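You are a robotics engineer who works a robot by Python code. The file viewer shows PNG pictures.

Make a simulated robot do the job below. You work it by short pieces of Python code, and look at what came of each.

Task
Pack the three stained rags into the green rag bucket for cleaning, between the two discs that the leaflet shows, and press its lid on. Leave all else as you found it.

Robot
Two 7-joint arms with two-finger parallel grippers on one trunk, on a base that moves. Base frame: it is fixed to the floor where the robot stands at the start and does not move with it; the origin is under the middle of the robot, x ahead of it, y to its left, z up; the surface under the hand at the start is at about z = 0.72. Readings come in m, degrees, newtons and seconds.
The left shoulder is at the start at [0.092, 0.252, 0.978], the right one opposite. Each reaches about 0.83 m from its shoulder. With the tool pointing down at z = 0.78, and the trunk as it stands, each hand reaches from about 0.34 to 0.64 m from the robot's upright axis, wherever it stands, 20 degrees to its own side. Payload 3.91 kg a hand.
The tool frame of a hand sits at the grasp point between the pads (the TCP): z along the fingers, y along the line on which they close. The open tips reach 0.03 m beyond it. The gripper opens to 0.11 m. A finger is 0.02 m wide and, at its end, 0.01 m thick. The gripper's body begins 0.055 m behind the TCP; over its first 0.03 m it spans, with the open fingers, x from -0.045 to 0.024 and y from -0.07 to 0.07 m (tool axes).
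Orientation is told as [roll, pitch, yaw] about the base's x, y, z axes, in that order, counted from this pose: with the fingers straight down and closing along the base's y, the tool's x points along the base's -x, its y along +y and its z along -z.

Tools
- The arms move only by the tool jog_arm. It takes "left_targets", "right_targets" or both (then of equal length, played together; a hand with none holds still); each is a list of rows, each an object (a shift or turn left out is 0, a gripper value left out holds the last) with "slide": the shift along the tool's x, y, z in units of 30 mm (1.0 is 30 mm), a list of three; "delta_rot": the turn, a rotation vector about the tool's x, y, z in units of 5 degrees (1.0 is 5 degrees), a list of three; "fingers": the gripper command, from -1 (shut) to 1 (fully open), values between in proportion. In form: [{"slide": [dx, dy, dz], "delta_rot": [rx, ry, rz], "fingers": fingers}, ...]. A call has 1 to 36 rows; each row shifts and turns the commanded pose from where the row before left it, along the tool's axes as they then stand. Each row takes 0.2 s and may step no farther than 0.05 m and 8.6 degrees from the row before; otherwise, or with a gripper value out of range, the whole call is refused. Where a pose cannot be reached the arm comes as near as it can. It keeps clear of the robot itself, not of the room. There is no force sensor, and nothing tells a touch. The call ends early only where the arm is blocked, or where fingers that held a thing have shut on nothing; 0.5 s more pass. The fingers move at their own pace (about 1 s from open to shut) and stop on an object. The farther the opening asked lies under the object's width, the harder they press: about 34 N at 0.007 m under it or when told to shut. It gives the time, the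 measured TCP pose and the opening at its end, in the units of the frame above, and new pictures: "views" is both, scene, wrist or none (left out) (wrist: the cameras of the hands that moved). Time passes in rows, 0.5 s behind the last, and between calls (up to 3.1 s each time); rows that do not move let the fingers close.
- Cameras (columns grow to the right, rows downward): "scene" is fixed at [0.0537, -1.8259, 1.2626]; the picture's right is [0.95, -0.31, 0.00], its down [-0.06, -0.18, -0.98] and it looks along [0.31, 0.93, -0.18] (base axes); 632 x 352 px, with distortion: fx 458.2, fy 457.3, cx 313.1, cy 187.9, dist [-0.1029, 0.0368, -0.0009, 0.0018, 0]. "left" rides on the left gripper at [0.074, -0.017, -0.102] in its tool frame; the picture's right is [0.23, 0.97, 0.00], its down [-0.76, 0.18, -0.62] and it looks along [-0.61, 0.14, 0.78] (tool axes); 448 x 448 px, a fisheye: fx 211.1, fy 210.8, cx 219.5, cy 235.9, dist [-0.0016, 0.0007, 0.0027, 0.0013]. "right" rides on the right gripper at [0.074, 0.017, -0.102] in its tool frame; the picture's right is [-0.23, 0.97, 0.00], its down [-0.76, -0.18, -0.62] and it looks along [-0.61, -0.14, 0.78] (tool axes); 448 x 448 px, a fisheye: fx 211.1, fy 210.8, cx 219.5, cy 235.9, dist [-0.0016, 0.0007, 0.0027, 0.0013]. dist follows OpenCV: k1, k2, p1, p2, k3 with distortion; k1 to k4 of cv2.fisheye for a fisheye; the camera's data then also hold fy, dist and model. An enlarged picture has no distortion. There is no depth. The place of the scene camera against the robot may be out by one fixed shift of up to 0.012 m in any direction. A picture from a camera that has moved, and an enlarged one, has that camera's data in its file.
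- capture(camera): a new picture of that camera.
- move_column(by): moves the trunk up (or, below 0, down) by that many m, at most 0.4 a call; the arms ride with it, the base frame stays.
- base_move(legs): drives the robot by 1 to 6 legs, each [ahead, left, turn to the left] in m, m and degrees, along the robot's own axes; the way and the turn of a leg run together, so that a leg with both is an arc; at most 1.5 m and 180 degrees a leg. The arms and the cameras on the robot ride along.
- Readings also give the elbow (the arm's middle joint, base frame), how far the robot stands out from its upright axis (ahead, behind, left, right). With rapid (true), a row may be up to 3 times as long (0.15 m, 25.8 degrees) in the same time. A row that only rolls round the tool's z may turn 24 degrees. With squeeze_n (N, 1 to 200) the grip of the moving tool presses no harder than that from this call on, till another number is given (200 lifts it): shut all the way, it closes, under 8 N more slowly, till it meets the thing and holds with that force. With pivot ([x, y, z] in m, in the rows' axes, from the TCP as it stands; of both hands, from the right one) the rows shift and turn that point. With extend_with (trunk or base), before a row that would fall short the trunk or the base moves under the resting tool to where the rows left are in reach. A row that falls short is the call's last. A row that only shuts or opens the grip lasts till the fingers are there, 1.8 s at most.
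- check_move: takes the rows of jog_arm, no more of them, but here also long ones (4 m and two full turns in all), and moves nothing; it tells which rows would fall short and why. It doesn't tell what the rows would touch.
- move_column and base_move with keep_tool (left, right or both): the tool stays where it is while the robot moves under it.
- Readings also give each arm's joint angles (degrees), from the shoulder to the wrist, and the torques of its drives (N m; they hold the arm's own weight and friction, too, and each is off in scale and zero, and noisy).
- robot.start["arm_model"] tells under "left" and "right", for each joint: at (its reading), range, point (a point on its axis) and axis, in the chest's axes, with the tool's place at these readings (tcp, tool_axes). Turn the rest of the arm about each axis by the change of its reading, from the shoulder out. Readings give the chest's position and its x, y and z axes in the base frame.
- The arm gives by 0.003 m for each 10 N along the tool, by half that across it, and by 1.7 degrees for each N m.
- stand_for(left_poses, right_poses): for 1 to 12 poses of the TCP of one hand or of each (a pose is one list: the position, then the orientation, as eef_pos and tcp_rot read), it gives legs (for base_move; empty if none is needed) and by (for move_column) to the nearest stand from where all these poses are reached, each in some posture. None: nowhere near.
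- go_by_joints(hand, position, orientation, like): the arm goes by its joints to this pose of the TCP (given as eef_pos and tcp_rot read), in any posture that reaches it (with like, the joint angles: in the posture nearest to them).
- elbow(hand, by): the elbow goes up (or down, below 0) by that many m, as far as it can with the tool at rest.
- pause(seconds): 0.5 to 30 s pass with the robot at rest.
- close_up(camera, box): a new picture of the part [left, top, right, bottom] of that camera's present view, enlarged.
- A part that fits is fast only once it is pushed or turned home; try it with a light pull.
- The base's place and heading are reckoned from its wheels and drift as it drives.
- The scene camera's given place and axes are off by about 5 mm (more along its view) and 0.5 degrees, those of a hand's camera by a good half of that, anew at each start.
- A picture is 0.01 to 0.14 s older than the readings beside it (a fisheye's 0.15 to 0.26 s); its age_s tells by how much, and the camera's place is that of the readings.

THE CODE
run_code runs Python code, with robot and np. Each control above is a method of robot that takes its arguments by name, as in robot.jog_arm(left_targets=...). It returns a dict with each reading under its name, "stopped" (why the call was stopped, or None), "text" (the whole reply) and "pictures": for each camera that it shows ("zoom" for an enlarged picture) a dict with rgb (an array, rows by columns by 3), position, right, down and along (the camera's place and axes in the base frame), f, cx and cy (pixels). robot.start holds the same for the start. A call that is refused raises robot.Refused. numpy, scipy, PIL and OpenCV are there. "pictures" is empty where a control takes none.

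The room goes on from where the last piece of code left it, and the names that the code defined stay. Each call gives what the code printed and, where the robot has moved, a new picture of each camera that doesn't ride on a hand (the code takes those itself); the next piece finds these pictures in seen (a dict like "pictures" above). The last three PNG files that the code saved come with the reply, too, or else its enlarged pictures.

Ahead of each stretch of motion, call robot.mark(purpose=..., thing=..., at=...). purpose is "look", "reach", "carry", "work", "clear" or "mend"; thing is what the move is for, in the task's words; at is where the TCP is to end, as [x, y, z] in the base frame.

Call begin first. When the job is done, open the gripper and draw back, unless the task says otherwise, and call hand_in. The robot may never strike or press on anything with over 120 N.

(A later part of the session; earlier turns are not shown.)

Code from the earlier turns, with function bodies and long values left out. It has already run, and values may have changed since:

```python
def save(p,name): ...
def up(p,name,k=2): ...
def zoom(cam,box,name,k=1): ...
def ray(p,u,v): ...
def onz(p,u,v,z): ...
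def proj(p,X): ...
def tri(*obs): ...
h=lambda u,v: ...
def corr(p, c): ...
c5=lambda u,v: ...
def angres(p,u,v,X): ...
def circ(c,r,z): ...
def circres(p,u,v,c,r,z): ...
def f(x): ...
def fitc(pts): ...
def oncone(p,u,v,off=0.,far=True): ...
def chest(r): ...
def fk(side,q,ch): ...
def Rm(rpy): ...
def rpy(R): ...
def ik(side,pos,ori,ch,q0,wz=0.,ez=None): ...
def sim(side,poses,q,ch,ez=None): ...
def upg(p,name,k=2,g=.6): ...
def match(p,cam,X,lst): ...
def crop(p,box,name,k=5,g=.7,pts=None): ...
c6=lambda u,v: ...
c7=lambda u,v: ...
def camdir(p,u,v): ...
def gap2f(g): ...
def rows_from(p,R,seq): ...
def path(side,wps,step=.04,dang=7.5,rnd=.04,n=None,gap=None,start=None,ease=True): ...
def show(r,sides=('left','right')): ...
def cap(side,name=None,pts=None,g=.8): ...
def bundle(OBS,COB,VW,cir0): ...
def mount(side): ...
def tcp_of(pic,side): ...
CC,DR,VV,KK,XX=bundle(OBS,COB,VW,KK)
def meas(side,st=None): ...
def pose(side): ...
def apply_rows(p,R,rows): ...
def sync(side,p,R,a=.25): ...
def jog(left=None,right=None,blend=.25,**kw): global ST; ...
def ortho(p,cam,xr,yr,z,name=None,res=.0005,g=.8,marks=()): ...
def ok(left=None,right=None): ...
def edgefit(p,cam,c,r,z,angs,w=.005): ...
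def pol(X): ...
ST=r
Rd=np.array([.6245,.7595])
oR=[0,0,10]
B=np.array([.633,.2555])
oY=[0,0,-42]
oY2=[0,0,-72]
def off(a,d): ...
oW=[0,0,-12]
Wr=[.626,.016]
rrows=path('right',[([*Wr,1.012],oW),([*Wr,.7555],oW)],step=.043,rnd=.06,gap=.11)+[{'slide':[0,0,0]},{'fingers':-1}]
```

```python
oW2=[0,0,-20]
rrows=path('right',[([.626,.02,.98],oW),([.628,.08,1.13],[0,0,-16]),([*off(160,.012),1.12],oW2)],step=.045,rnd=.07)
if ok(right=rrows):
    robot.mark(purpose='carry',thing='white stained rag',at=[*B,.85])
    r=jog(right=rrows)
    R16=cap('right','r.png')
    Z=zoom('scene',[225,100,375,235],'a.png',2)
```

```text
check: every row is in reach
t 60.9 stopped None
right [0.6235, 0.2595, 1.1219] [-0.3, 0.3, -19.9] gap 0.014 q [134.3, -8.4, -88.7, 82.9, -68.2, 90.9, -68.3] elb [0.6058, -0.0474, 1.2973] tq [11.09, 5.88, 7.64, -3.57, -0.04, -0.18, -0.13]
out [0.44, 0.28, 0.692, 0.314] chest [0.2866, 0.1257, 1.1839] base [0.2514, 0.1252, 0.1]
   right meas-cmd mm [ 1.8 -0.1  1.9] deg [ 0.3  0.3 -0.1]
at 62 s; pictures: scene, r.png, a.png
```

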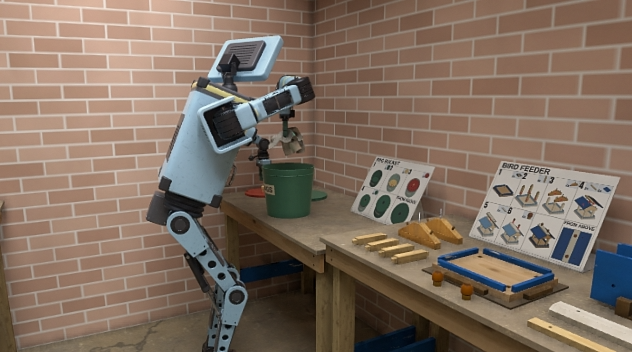

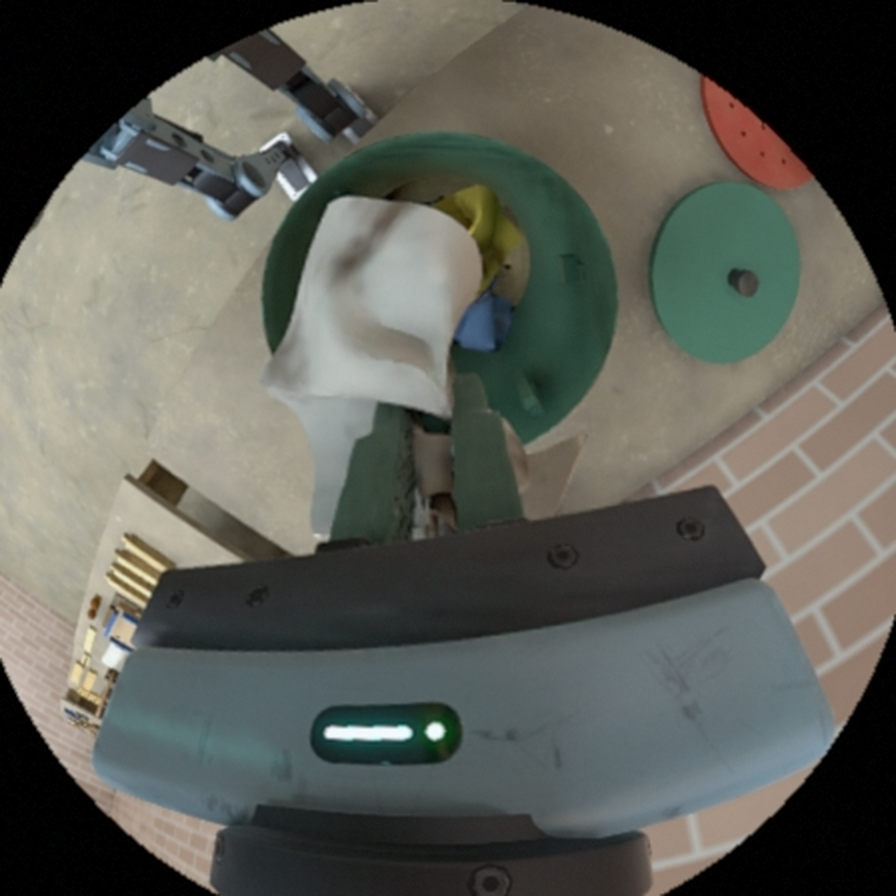

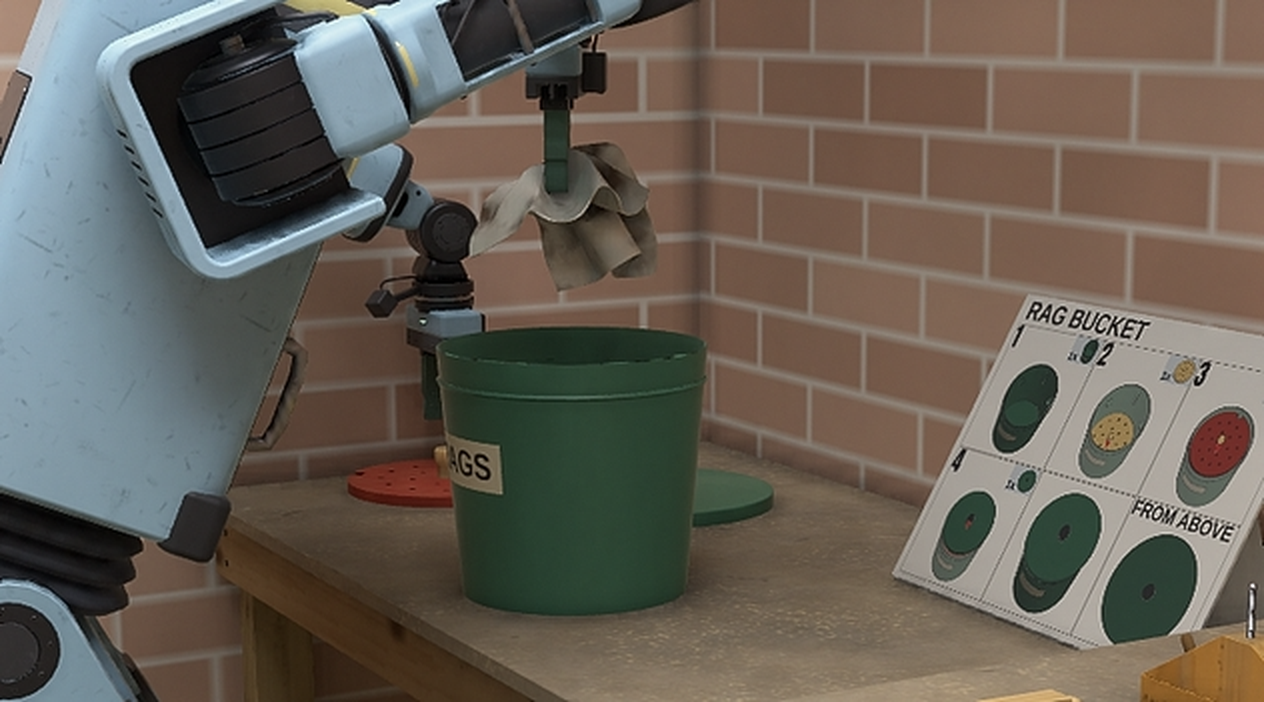

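```python
rrows=path('right',[([*off(170,.012),.96],oW2),([*off(170,.004),.88],oW2),([*off(170,.004),.84],oW2)],step=.035,rnd=.03)
if ok(right=rrows):
    r=jog(right=rrows)
    R17=cap('right','a.png',g=.6)
    if not r['stopped']:
        robot.mark(purpose='clear',thing='white stained rag',at=[*B,1.01])
        r=jog(right=[{'fingers':gap2f(.085)}]+path('right',[([*B,1.01],oW2)],step=.04))
        R18=cap('right','r.png',g=.6)
```

```text
check: every row is in reach
t 64.5 stopped None
right [0.6283, 0.2551, 0.839] [0.2, -0.2, -19.8] gap 0.014 q [109.9, -12.0, -113.5, 82.3, -89.9, 66.9, -65.1] elb [0.622, -0.0312, 1.1482] tq [11.88, -0.05, 6.7, -0.62, -0.15, -0.24, -0.27]
out [0.444, 0.28, 0.692, 0.317] chest [0.2863, 0.1258, 1.1843] base [0.2514, 0.1252, 0.1]
   right meas-cmd mm [-0.8 -1.1 -1. ] deg [-0.2 -0.2 -0.2]
t 67.1 stopped None
right [0.6311, 0.2543, 1.0093] [0.2, -0.2, -19.8] gap 0.0854 q [125.6, -7.9, -98.8, 88.3, -76.9, 80.0, -66.1] elb [0.6226, -0.0539, 1.2463] tq [11.5, 2.73, 8.33, -3.56, 0.11, -0.01, -0.28]
out [0.45, 0.28, 0.692, 0.314] chest [0.2864, 0.1258, 1.1842] base [0.2514, 0.1252, 0.1]
   right meas-cmd mm [-1.9 -1.2 -0.7] deg [-0.2 -0.2 -0.2]
at 67 s; pictures: scene, a.png, r.png
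```

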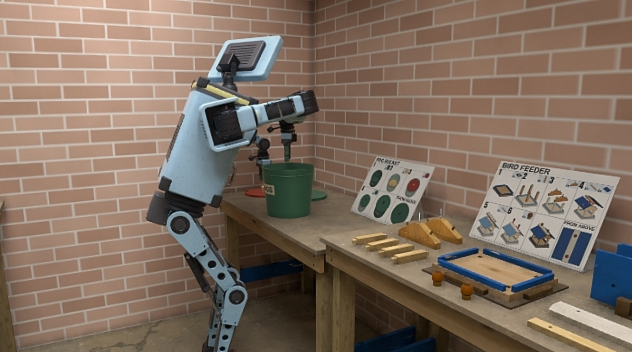

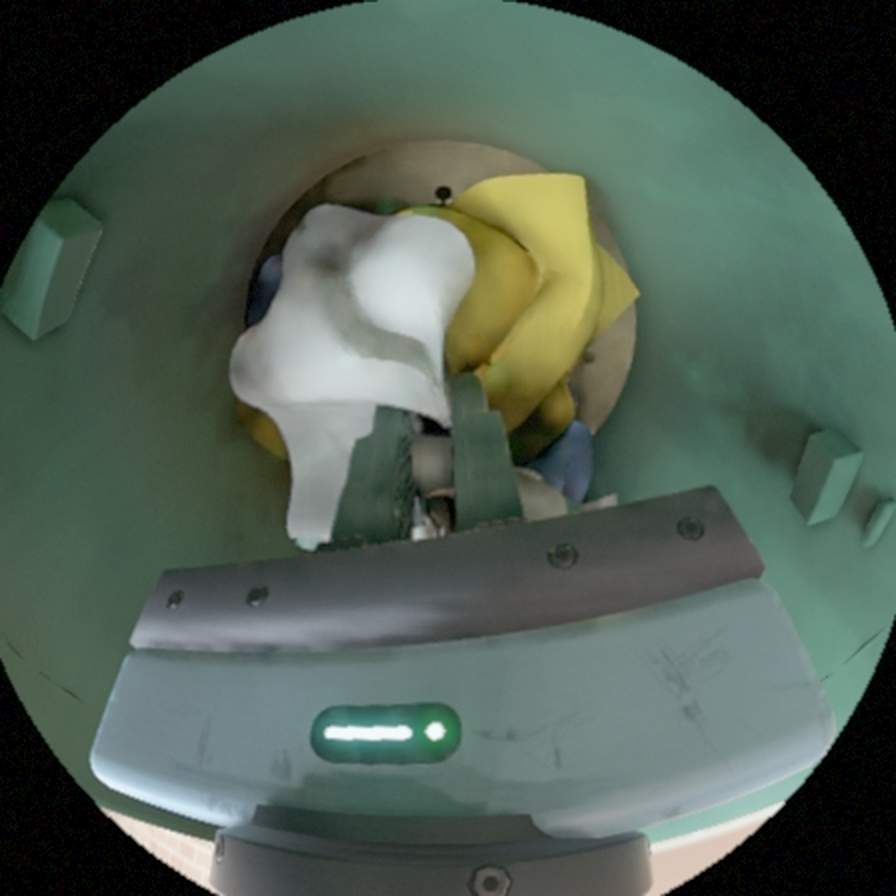

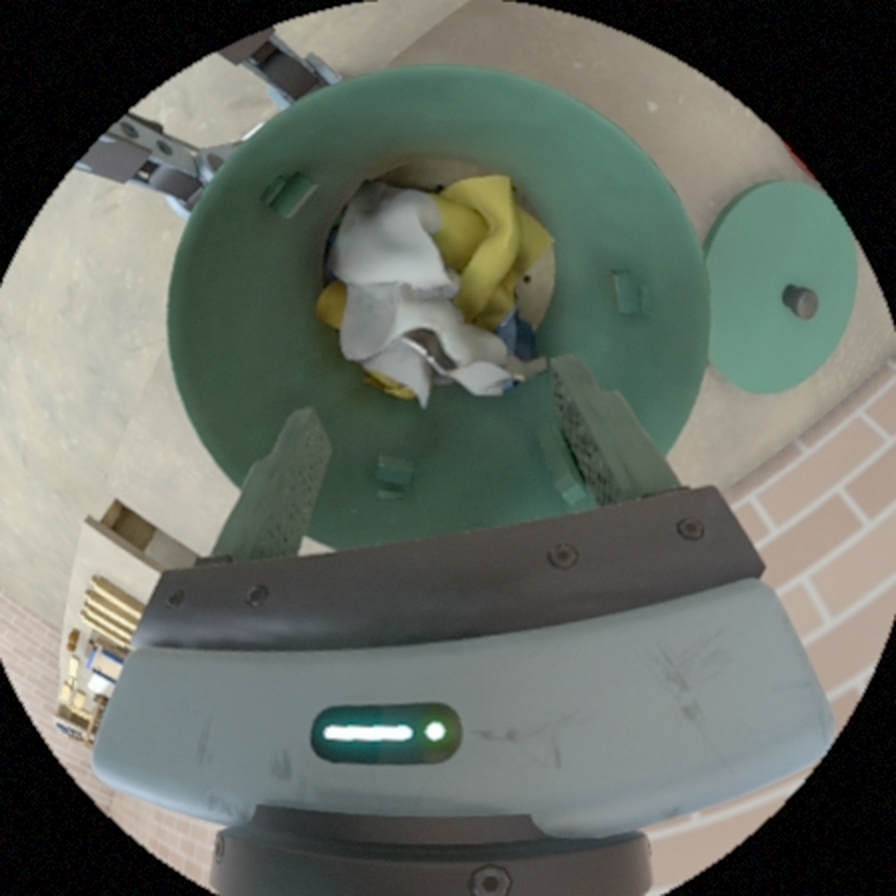

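```python
L9=cap('left','l.png',np.r_[circ(Rd,.1138,.7297)[::10]])
p,R=tcp_of(L9,'left'); print(p,rpy(R),pose('left')[0],ST['left_eef_pos'])
print('red',edgefit(L9,'l',Rd,.1138,.7297,np.arange(0,360,3),.007))
Z9=zoom('left',[205,50,315,150],'a.png',2)
Z10=zoom('left',[150,100,290,250],'b.png',2)
```

```text
[0.6235 0.7606 0.8219] [ 0.312  -0.0031 10.0316] [0.624  0.7598 0.8204] [0.6247, 0.76, 0.8218]
red (array([0.6252, 0.7596]), np.float64(0.11315982698507454), np.float64(0.0002497352451889539), 92)
at 67 s; pictures: l.png, a.png, b.png
```

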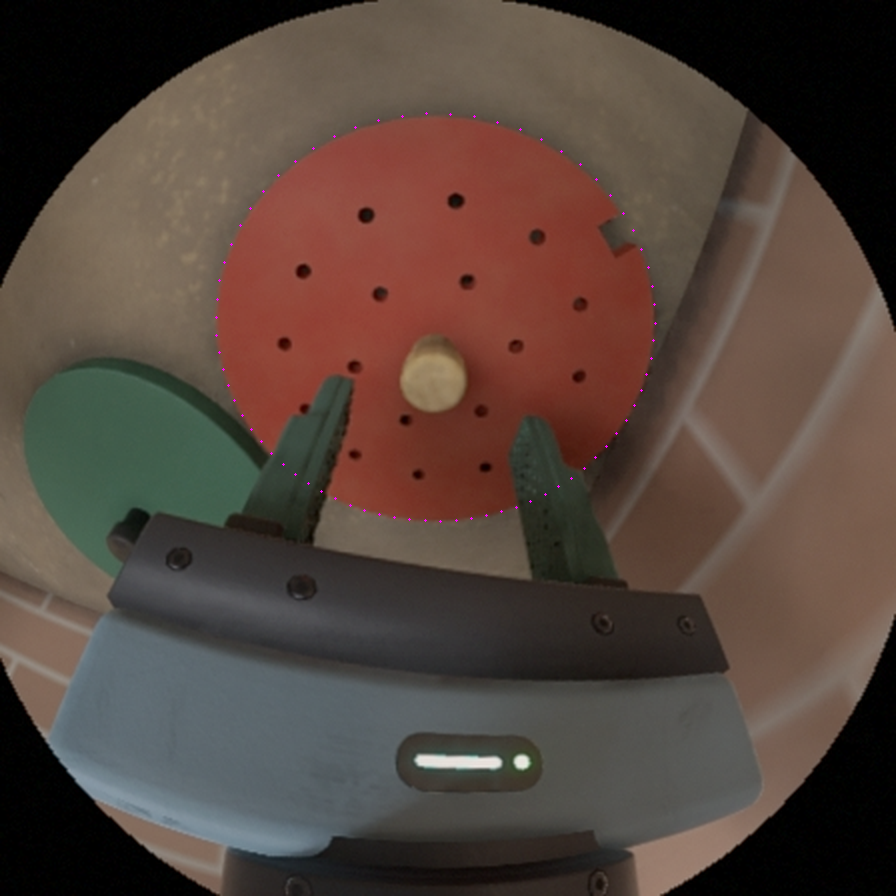

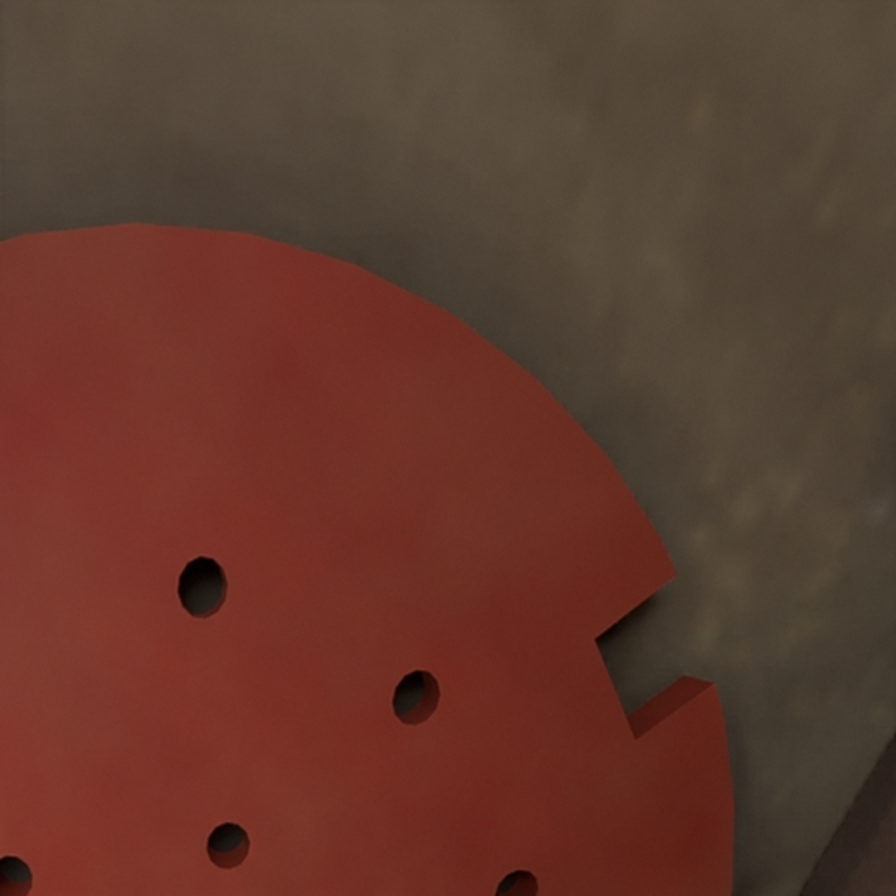

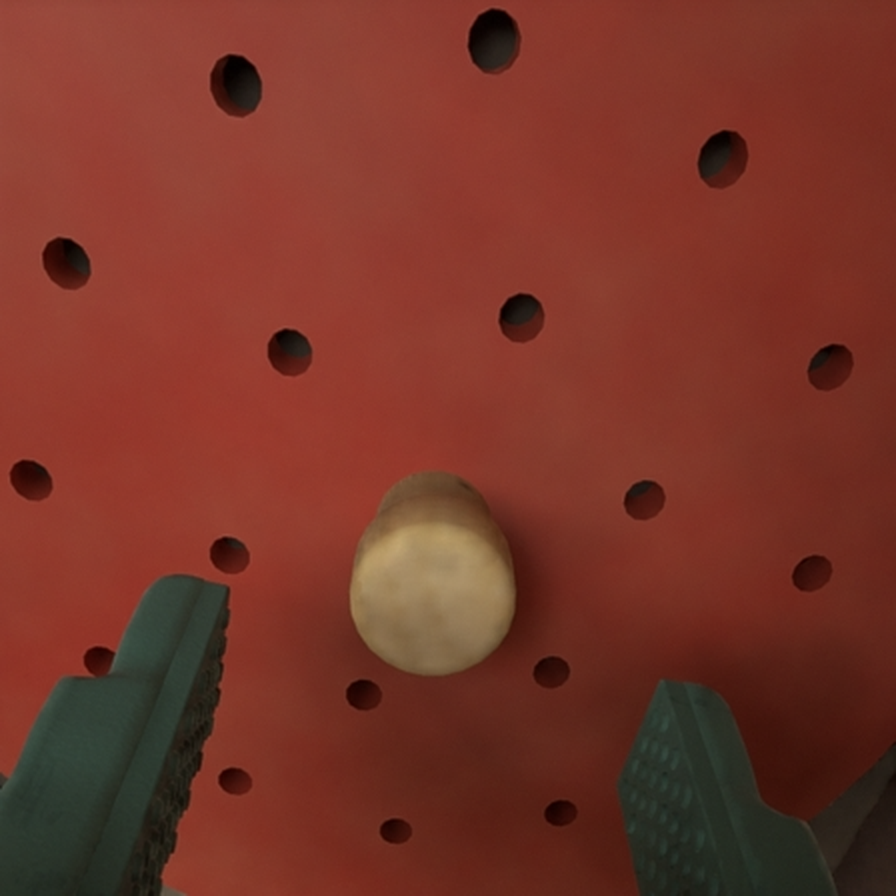

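```python
Z9c=corr(Z9,CC['l']); cR=np.array([.6252,.7596])
N=np.array([onz(Z9c,*h(*q),.7297) for q in [(677,575),(595,640),(636,739),(716,684)]])
print([ (round(np.linalg.norm(n[:2]-cR),4),round(np.degrees(np.arctan2(*(n[:2]-cR)[::-1])),2)) for n in N], np.linalg.norm(N[0]-N[3]),np.linalg.norm(N[1]-N[2]))
print('knob',onz(corr(Z10,CC['l']),*h(433,600),.7635))
G=np.array([.6251,.7591])
lrows=path('left',[([*G,.7615],oR)],step=.022,gap=.05)+[{'slide':[0,0,0]},{'fingers':-1}]
rrows=path('right',[([.76,-.08,1.0],[0,0,-20])],step=.043)
print(len(lrows),len(rrows))
if ok(lrows,rrows):
    robot.mark(purpose='reach',thing='red disc',at=[*G,.7615])
    r=jog(lrows,rrows)
    L10=cap('left','l.png',np.r_[circ(G,.1138,.7297)[::10]])
    p,R=tcp_of(L10,'left'); print(p,rpy(R))
    print('red',edgefit(L10,'l',G,.1138,.7297,np.r_[np.arange(70,320,3)],.007))
```

```text
[(np.float64(0.1133), np.float64(155.23)), (np.float64(0.0999), np.float64(155.67)), (np.float64(0.1002), np.float64(145.51)), (np.float64(0.1136), np.float64(145.99))] 0.018298462821142773 0.017719932243858597
knob [0.6242 0.76   0.7635]
6 10
check: every row is in reach
t 69.7 stopped None
left [0.6268, 0.7594, 0.7614] [0.1, -0.3, 10.1] gap 0.0269 q [103.2, 77.9, -122.6, 74.0, 101.3, -49.3, 2.6] elb [0.3922, 0.6957, 1.1455] tq [13.25, 3.29, 7.27, -1.59, 0.06, -0.02, 0.2]
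right [0.7586, -0.0794, 0.9983] [0.2, 0.1, -20.2] gap 0.0854 q [124.6, 40.8, -104.6, 100.0, -81.9, 81.9, -102.4] elb [0.5719, -0.3214, 1.2247] tq [13.72, -1.07, 8.01, -1.01, -0.04, -0.07, -0.14]
out [0.559, 0.28, 0.692, 0.521] chest [0.2855, 0.1257, 1.1851] base [0.2514, 0.1252, 0.1]
   left meas-cmd mm [ 1.7  0.3 -0.1] deg [-0.1 -0.3 -0.1]
   right meas-cmd mm [-1.4  0.6 -1.7] deg [-0.2  0.1  0.2]
[0.6265 0.7608 0.7615] [ 0.1738 -0.4739 10.0799]
red (array([0.627 , 0.7605]), np.float64(0.1140542060888441), np.float64(0.0001727137169036413), 71)
at 70 s; pictures: scene, l.png
```

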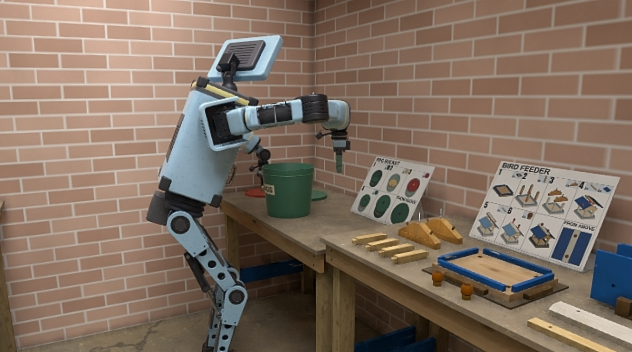

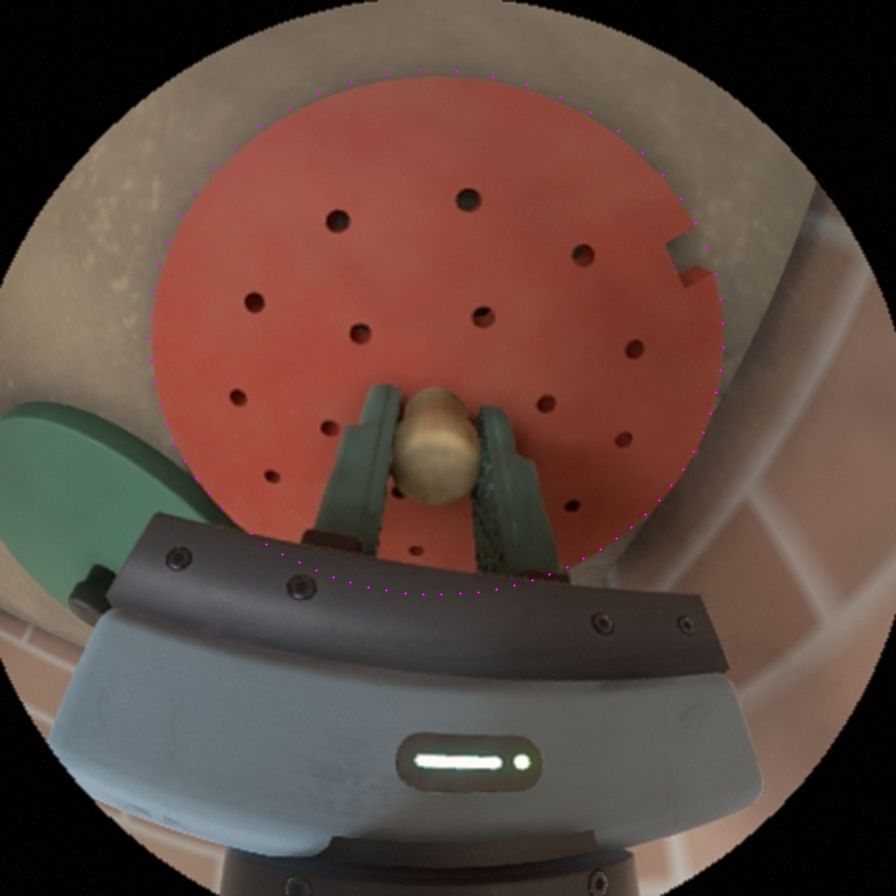

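```python
oR2=[0,0,-129.5]
lrows=path('left',[([.627,.755,.82],[0,0,5]),([.645,.54,1.025],[0,0,-60]),([B[0],B[1]+.03,1.02],[0,0,-125]),([*B,1.003],oR2)],step=.043,dang=8.2,rnd=.05)+[{'slide':[0,0,0]}]
print(len(lrows))
if ok(lrows):
    robot.mark(purpose='carry',thing='red disc',at=[*B,.924])
    r=jog(lrows)
    L11=cap('left','l.png',np.r_[circ(B,.1245,.9495)[::10]],g=.6)
    p,R=tcp_of(L11,'left'); print(p,rpy(R))
    print('red',edgefit(L11,'l',p[:2],.1138,p[2]-.0317,np.arange(-70,180,3),.004))
    Z=zoom('scene',[245,130,335,190],'a.png',2)
    Z11=zoom('left',[285,70,400,185],'b.png',2); upg(Z11,'b.png')
```

```text
20
check: every row is in reach
t 74.0 stopped None
left [0.6336, 0.2551, 1.0041] [0.0, -0.3, -129.5] gap 0.0269 q [123.3, 37.5, -98.8, 124.0, 96.3, -83.2, -44.2] elb [0.5841, 0.5579, 1.229] tq [22.94, 1.0, 11.68, -1.44, 0.01, 0.01, 0.04]
out [0.56, 0.28, 0.498, 0.519] chest [0.2857, 0.1262, 1.1851] base [0.2514, 0.1253, 0.1]
   left meas-cmd mm [ 0.6 -0.4  1.1] deg [-0.  -0.3  0. ]
[0.6315 0.2546 1.0043] [  -0.1106   -0.4388 -129.4694]
red (array([0.6304, 0.2552]), np.float64(0.11373562565062288), np.float64(0.000250890505287571), 62)
at 74 s; pictures: scene, l.png, a.png, b.png
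```

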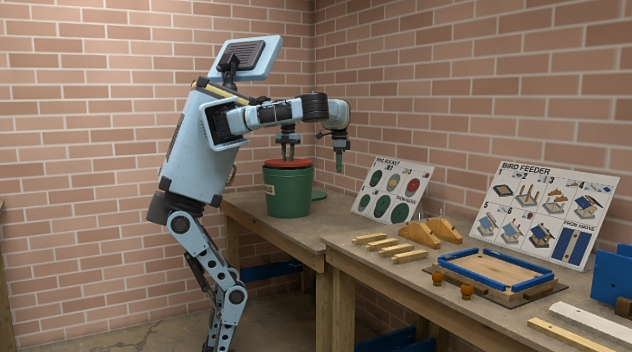

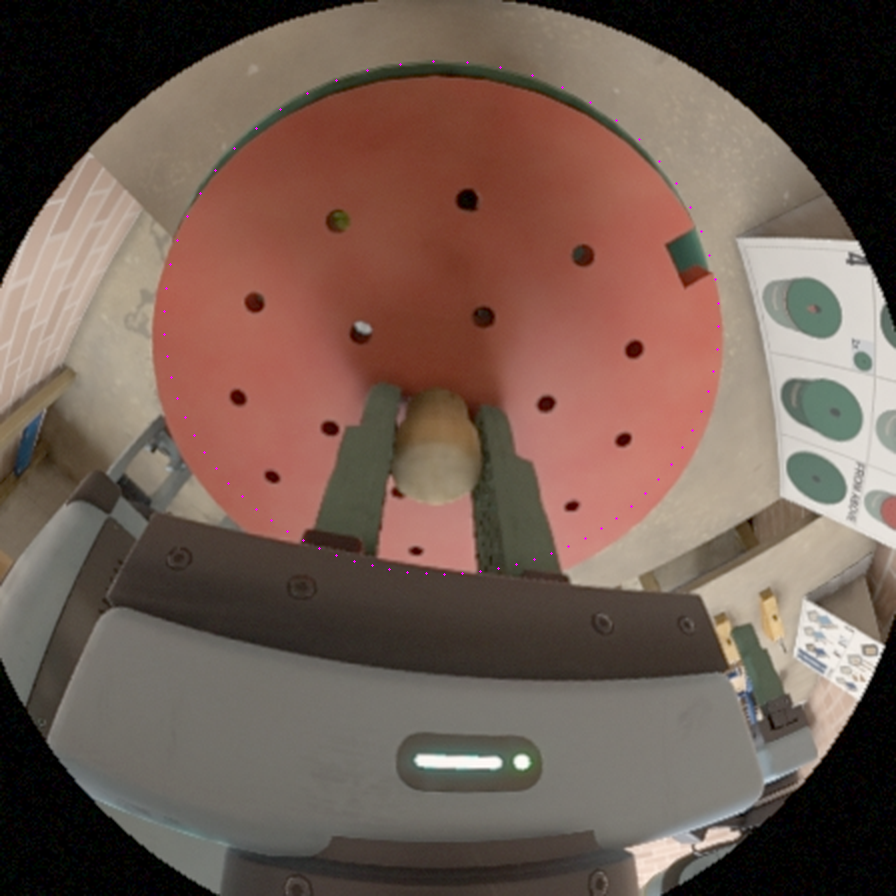

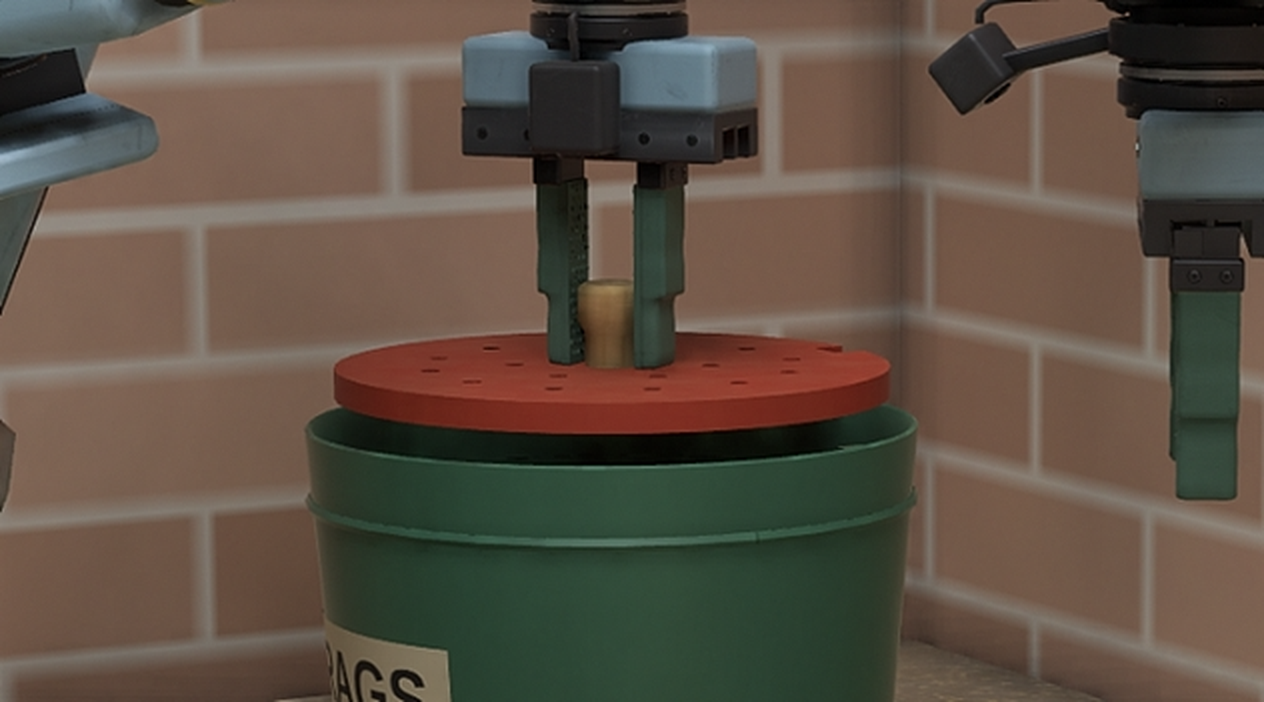

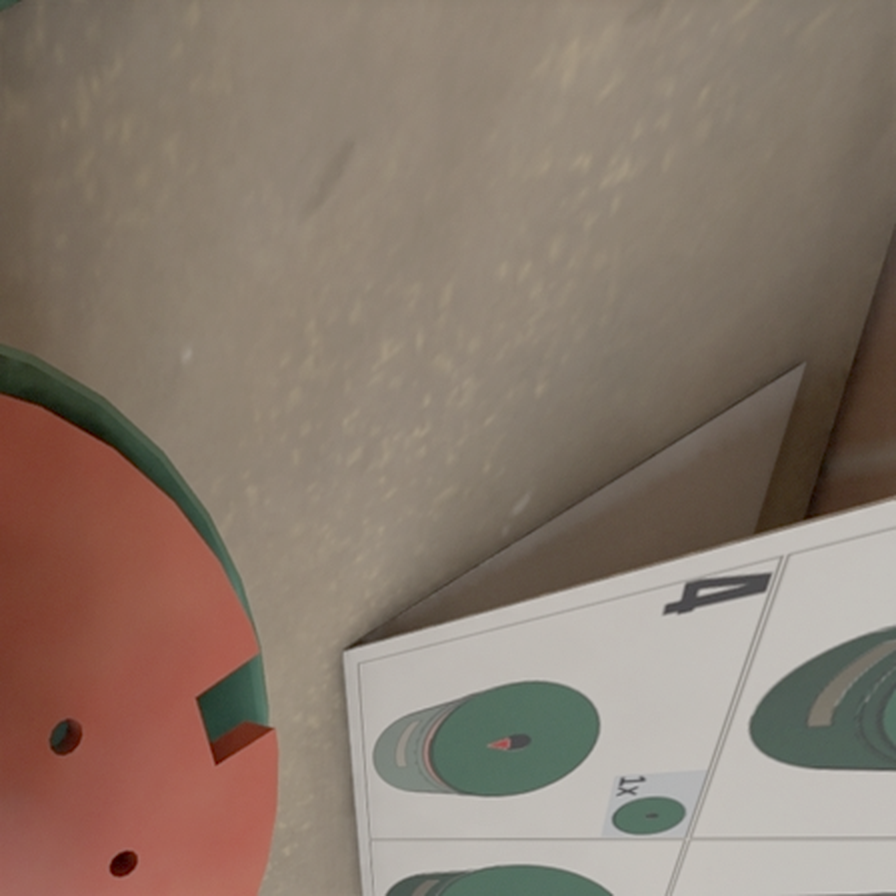

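```python
r=jog(path('left',[([*B,.978],oR2)],step=.02,ease=False)+[{'slide':[0,0,0]}])
L12=cap('left','l.png',np.r_[circ(B,.1245,.9495)[::10]],g=.6)
p,R=tcp_of(L12,'left'); print(p,rpy(R))
er=edgefit(L12,'l',p[:2],.1138,p[2]-.0317,np.arange(-70,180,3),.003); print('red',er)
print('rim',edgefit(L12,'l',p[:2],.1245,.9495,np.arange(-60,170,3),.004))
Z12=zoom('left',[315,95,380,160],'b.png',2); upg(Z12,'b.png')
```

```text
t 74.7 stopped None
left [0.6336, 0.2536, 0.9793] [0.0, -0.3, -129.5] gap 0.0269 q [120.5, 37.2, -100.6, 124.1, 92.4, -81.5, -43.5] elb [0.5828, 0.5569, 1.2128] tq [23.77, 0.6, 11.9, -0.99, 0.11, -0.08, 0.11]
out [0.56, 0.28, 0.497, 0.52] chest [0.286, 0.1258, 1.1851] base [0.2514, 0.1252, 0.1]
   left meas-cmd mm [ 0.6 -1.9  1.3] deg [-0.  -0.3  0. ]
[0.6328 0.2532 0.9775] [  -0.0671   -0.4235 -129.4174]
red (array([0.6318, 0.2535]), np.float64(0.11411036698489697), np.float64(0.0002084113094786251), 76)
rim (array([0.6338, 0.256 ]), np.float64(0.12043077399056976), np.float64(0.0002226537467653985), 49)
at 75 s; pictures: scene, l.png, b.png
```

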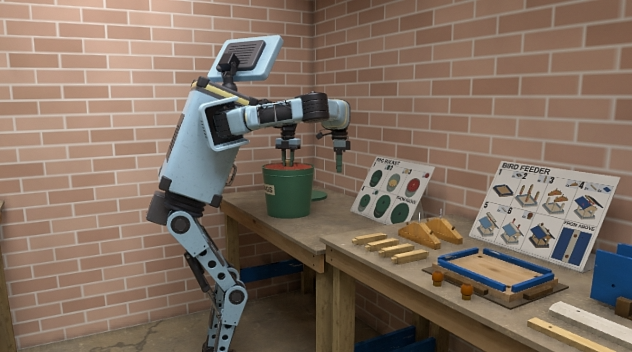

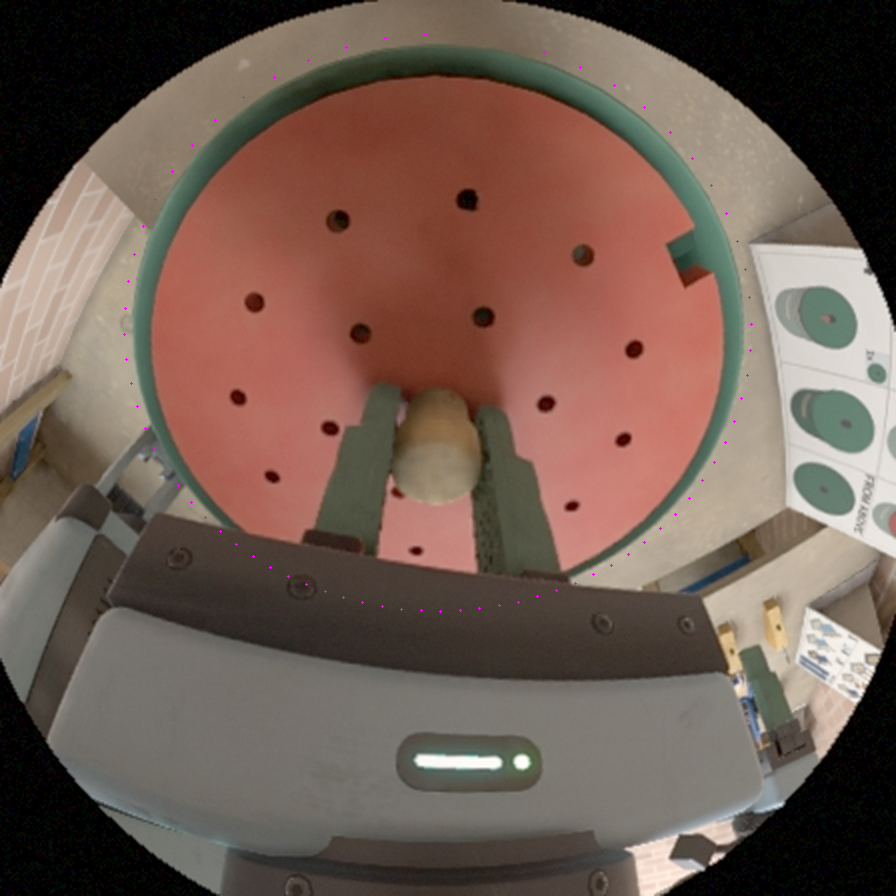

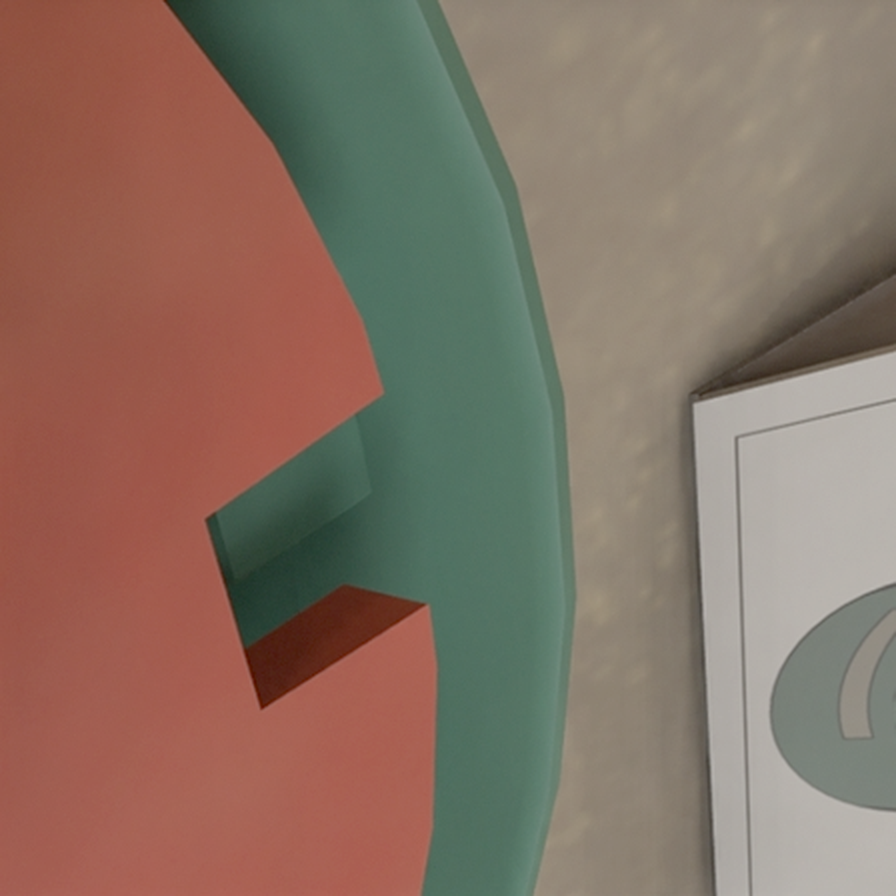

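```python
r=robot.pause(seconds=.5); ST=r; show(r,['left'])
L12=cap('left','l.png',np.r_[circ(B,.1245,.9495)[::10]],g=.6)
p,R=tcp_of(L12,'left'); print(p,rpy(R))
er=edgefit(L12,'l',p[:2],.1138,p[2]-.0317,np.arange(-70,180,3),.003); print('red',er)
eb=edgefit(L12,'l',p[:2],.1245,.9495,np.arange(-60,170,3),.005);print('rim',eb)
Z12=zoom('left',[315,95,380,160],'b.png',2); upg(Z12,'b.png')
```

```text
t 75.2 stopped None
left [0.6334, 0.2537, 0.9795] [0.0, -0.3, -129.5] gap 0.0269 q [120.5, 37.2, -100.6, 124.2, 92.5, -81.5, -43.5] elb [0.5828, 0.5569, 1.2128] tq [24.25, 1.19, 11.88, -1.1, 0.12, -0.07, 0.06]
out [0.56, 0.28, 0.497, 0.52] chest [0.2859, 0.1258, 1.1851] base [0.2514, 0.1252, 0.1]
[0.6327 0.2533 0.9778] [  -0.069   -0.431 -129.412]
red (array([0.6317, 0.2536]), np.float64(0.114085192202204), np.float64(0.00021813827692104585), 79)
rim (array([0.6332, 0.2557]), np.float64(0.12357681006624896), np.float64(0.00030804518077424666), 70)
at 75 s; pictures: scene, l.png, b.png
```

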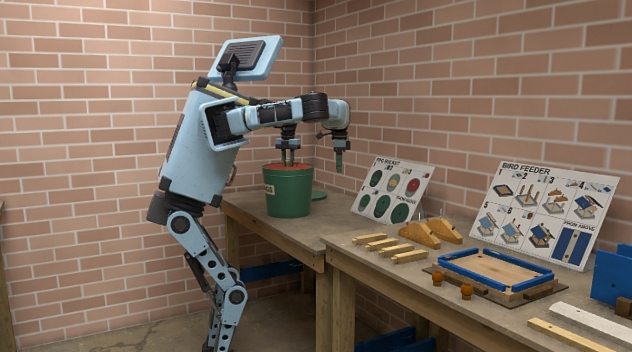

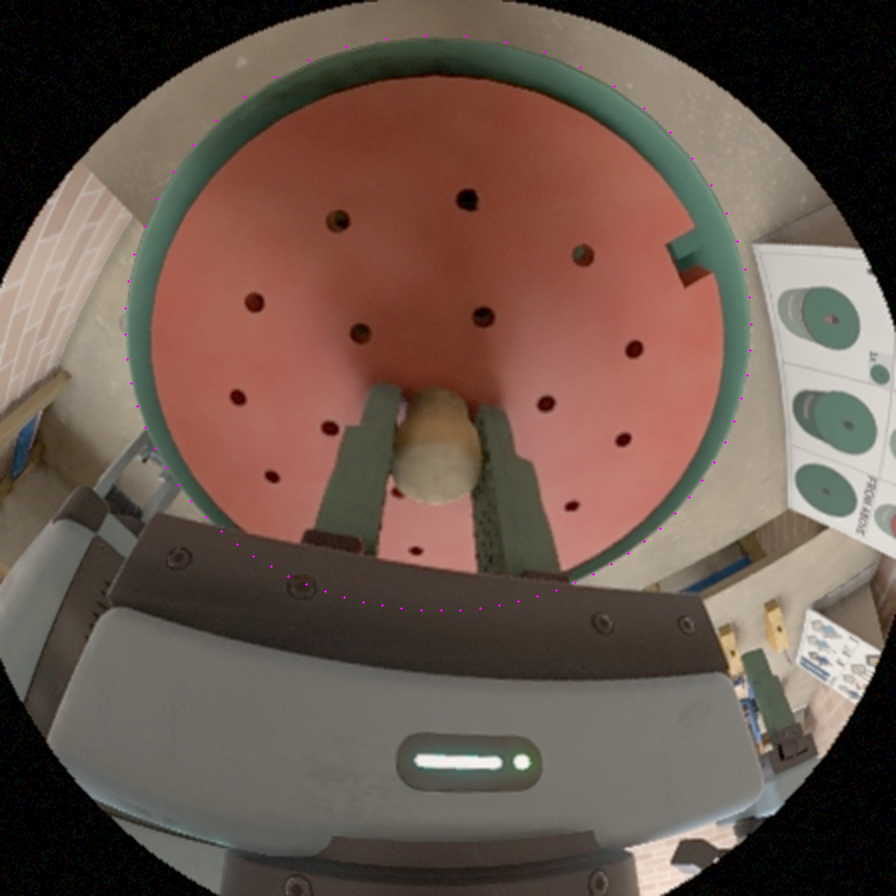

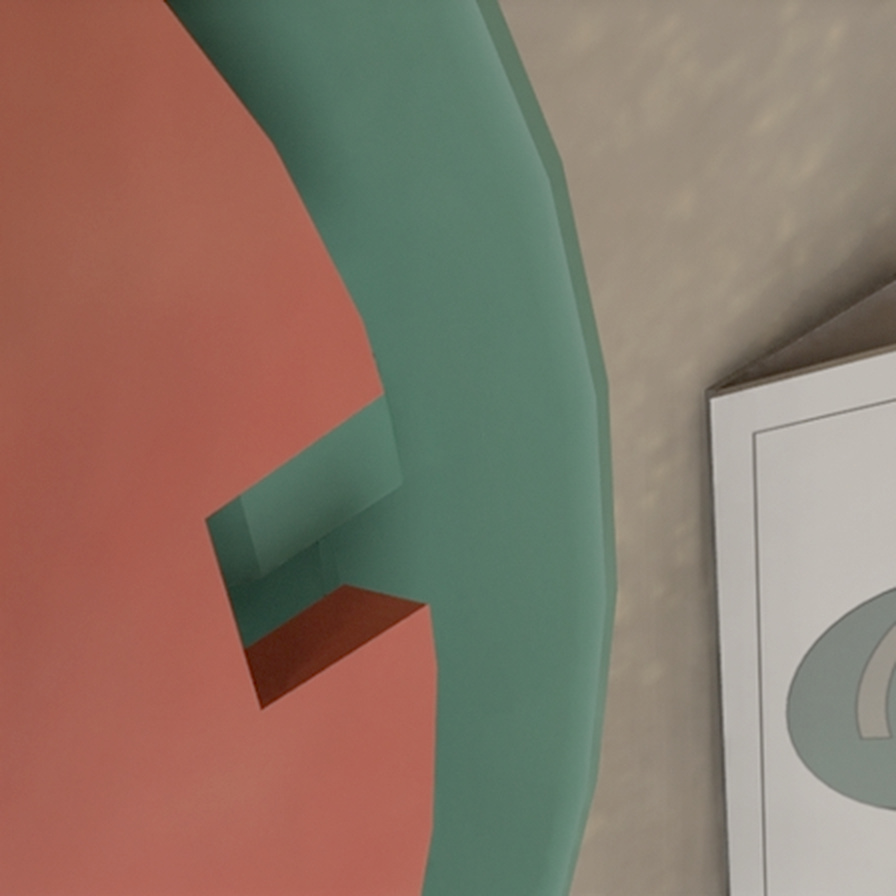

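```python
Zc_=corr(Z12,CC['l']); a=np.radians(11.1); er_=np.array([np.cos(a),np.sin(a)]); et=np.array([-np.sin(a),np.cos(a)])
def rt(X): return np.round([(X[:2]-eb[0])@er_,(X[:2]-eb[0])@et,X[2]],4)
zt=p[2]-.0317
for q,z in [((384,393),zt),((429,603),zt),((205,520),zt),((261,709),zt),((346,585),zt-.012)]: print('notch',rt(onz(Zc_,*h(*q),z)))
for z in (.931,.934):
  for q in [(374,353),(403,482)]: print('rib',rt(onz(Zc_,*h(*q),z)))
for z in (.921,.925): print('rib in',rt(onz(Zc_,*h(260,580),z)))
print('rim',[rt(onz(Zc_,*h(*q),.9495)) for q in [(608,385),(595,388)]])
print('rim',edgefit(L12,'l',p[:2],.1245,.9485,np.arange(-60,170,3),.005))
```

```text
notch [0.1121 0.0075 0.9461]
notch [ 0.1123 -0.0105  0.9461]
notch [0.0986 0.0073 0.9461]
notch [ 0.0988 -0.0105  0.9461]
notch [ 0.1123 -0.0106  0.9341]
rib [0.1194 0.0051 0.931 ]
rib [ 0.1195 -0.0065  0.931 ]
rib [0.1179 0.0062 0.934 ]
rib [ 0.1181 -0.0052  0.934 ]
rib in [ 0.1113 -0.0113  0.921 ]
rib in [ 0.1097 -0.0095  0.925 ]
rim [array([ 0.1242, -0.0009,  0.9495]), array([ 0.1234, -0.0005,  0.9495])]
rim (array([0.633 , 0.2552]), np.float64(0.12448192645482925), np.float64(0.0002899344980555926), 69)
at 75 s; pictures: none, as the robot has not moved
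```

```python
p,_=pose('left'); T=p[:2]+[.0011,.0016]; print(p)
oR3=[0,.15,-129.5]
robot.mark(purpose='work',thing='red disc',at=[*T,.925])
rows=rows_from(*pose('left'),[(np.r_[T,z],Rm(oR3),None) for z in (.972,.961,.949,.938,.929,.922,.916,.916)])
r=jog(rows,blend=0)
r=robot.pause(seconds=.5); ST=r; show(r,['left'])
L13=cap('left','l.png',np.r_[circ(B,.1245,.9495)[::10]],g=.6)
p,R=tcp_of(L13,'left'); print(p,rpy(R))
er=edgefit(L13,'l',p[:2],.1138,p[2]-.0317,np.arange(-70,180,3),.004); print('red',er)
Z13=zoom('left',[130,15,290,90],'b.png',2); upg(Z13,'b.png')
Z=zoom('scene',[245,130,335,222],'a.png',2)
```

```text
[0.6331 0.255  0.9783]
t 76.9 stopped None
left [0.6343, 0.2549, 0.9267] [0.3, 0.3, -129.5] gap 0.0269 q [115.7, 36.5, -105.1, 123.2, 84.5, -77.5, -42.6] elb [0.5872, 0.5529, 1.1867] tq [11.78, 1.27, 1.08, -2.75, -0.96, -0.3, 0.02]
out [0.558, 0.28, 0.495, 0.521] chest [0.2829, 0.1244, 1.185] base [0.2513, 0.1251, 0.1]
   left meas-cmd mm [ 0.  -1.7 10.7] deg [-0.3   0.15  0.  ]
t 77.4 stopped None
left [0.6343, 0.2549, 0.9267] [0.3, 0.3, -129.5] gap 0.0269 q [115.7, 36.4, -105.1, 123.3, 84.6, -77.6, -42.5] elb [0.5872, 0.5529, 1.1867] tq [13.27, 1.79, 0.71, -2.53, -1.07, -0.37, 0.04]
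out [0.558, 0.28, 0.495, 0.52] chest [0.2832, 0.1247, 1.1847] base [0.2514, 0.1252, 0.1]
[0.6326 0.2538 0.9257] [   0.2747    0.1802 -129.5255]
red (array([0.6319, 0.2541]), np.float64(0.11400029246889358), np.float64(0.00018176005944695397), 74)
at 77 s; pictures: scene, l.png, b.png, a.png
```

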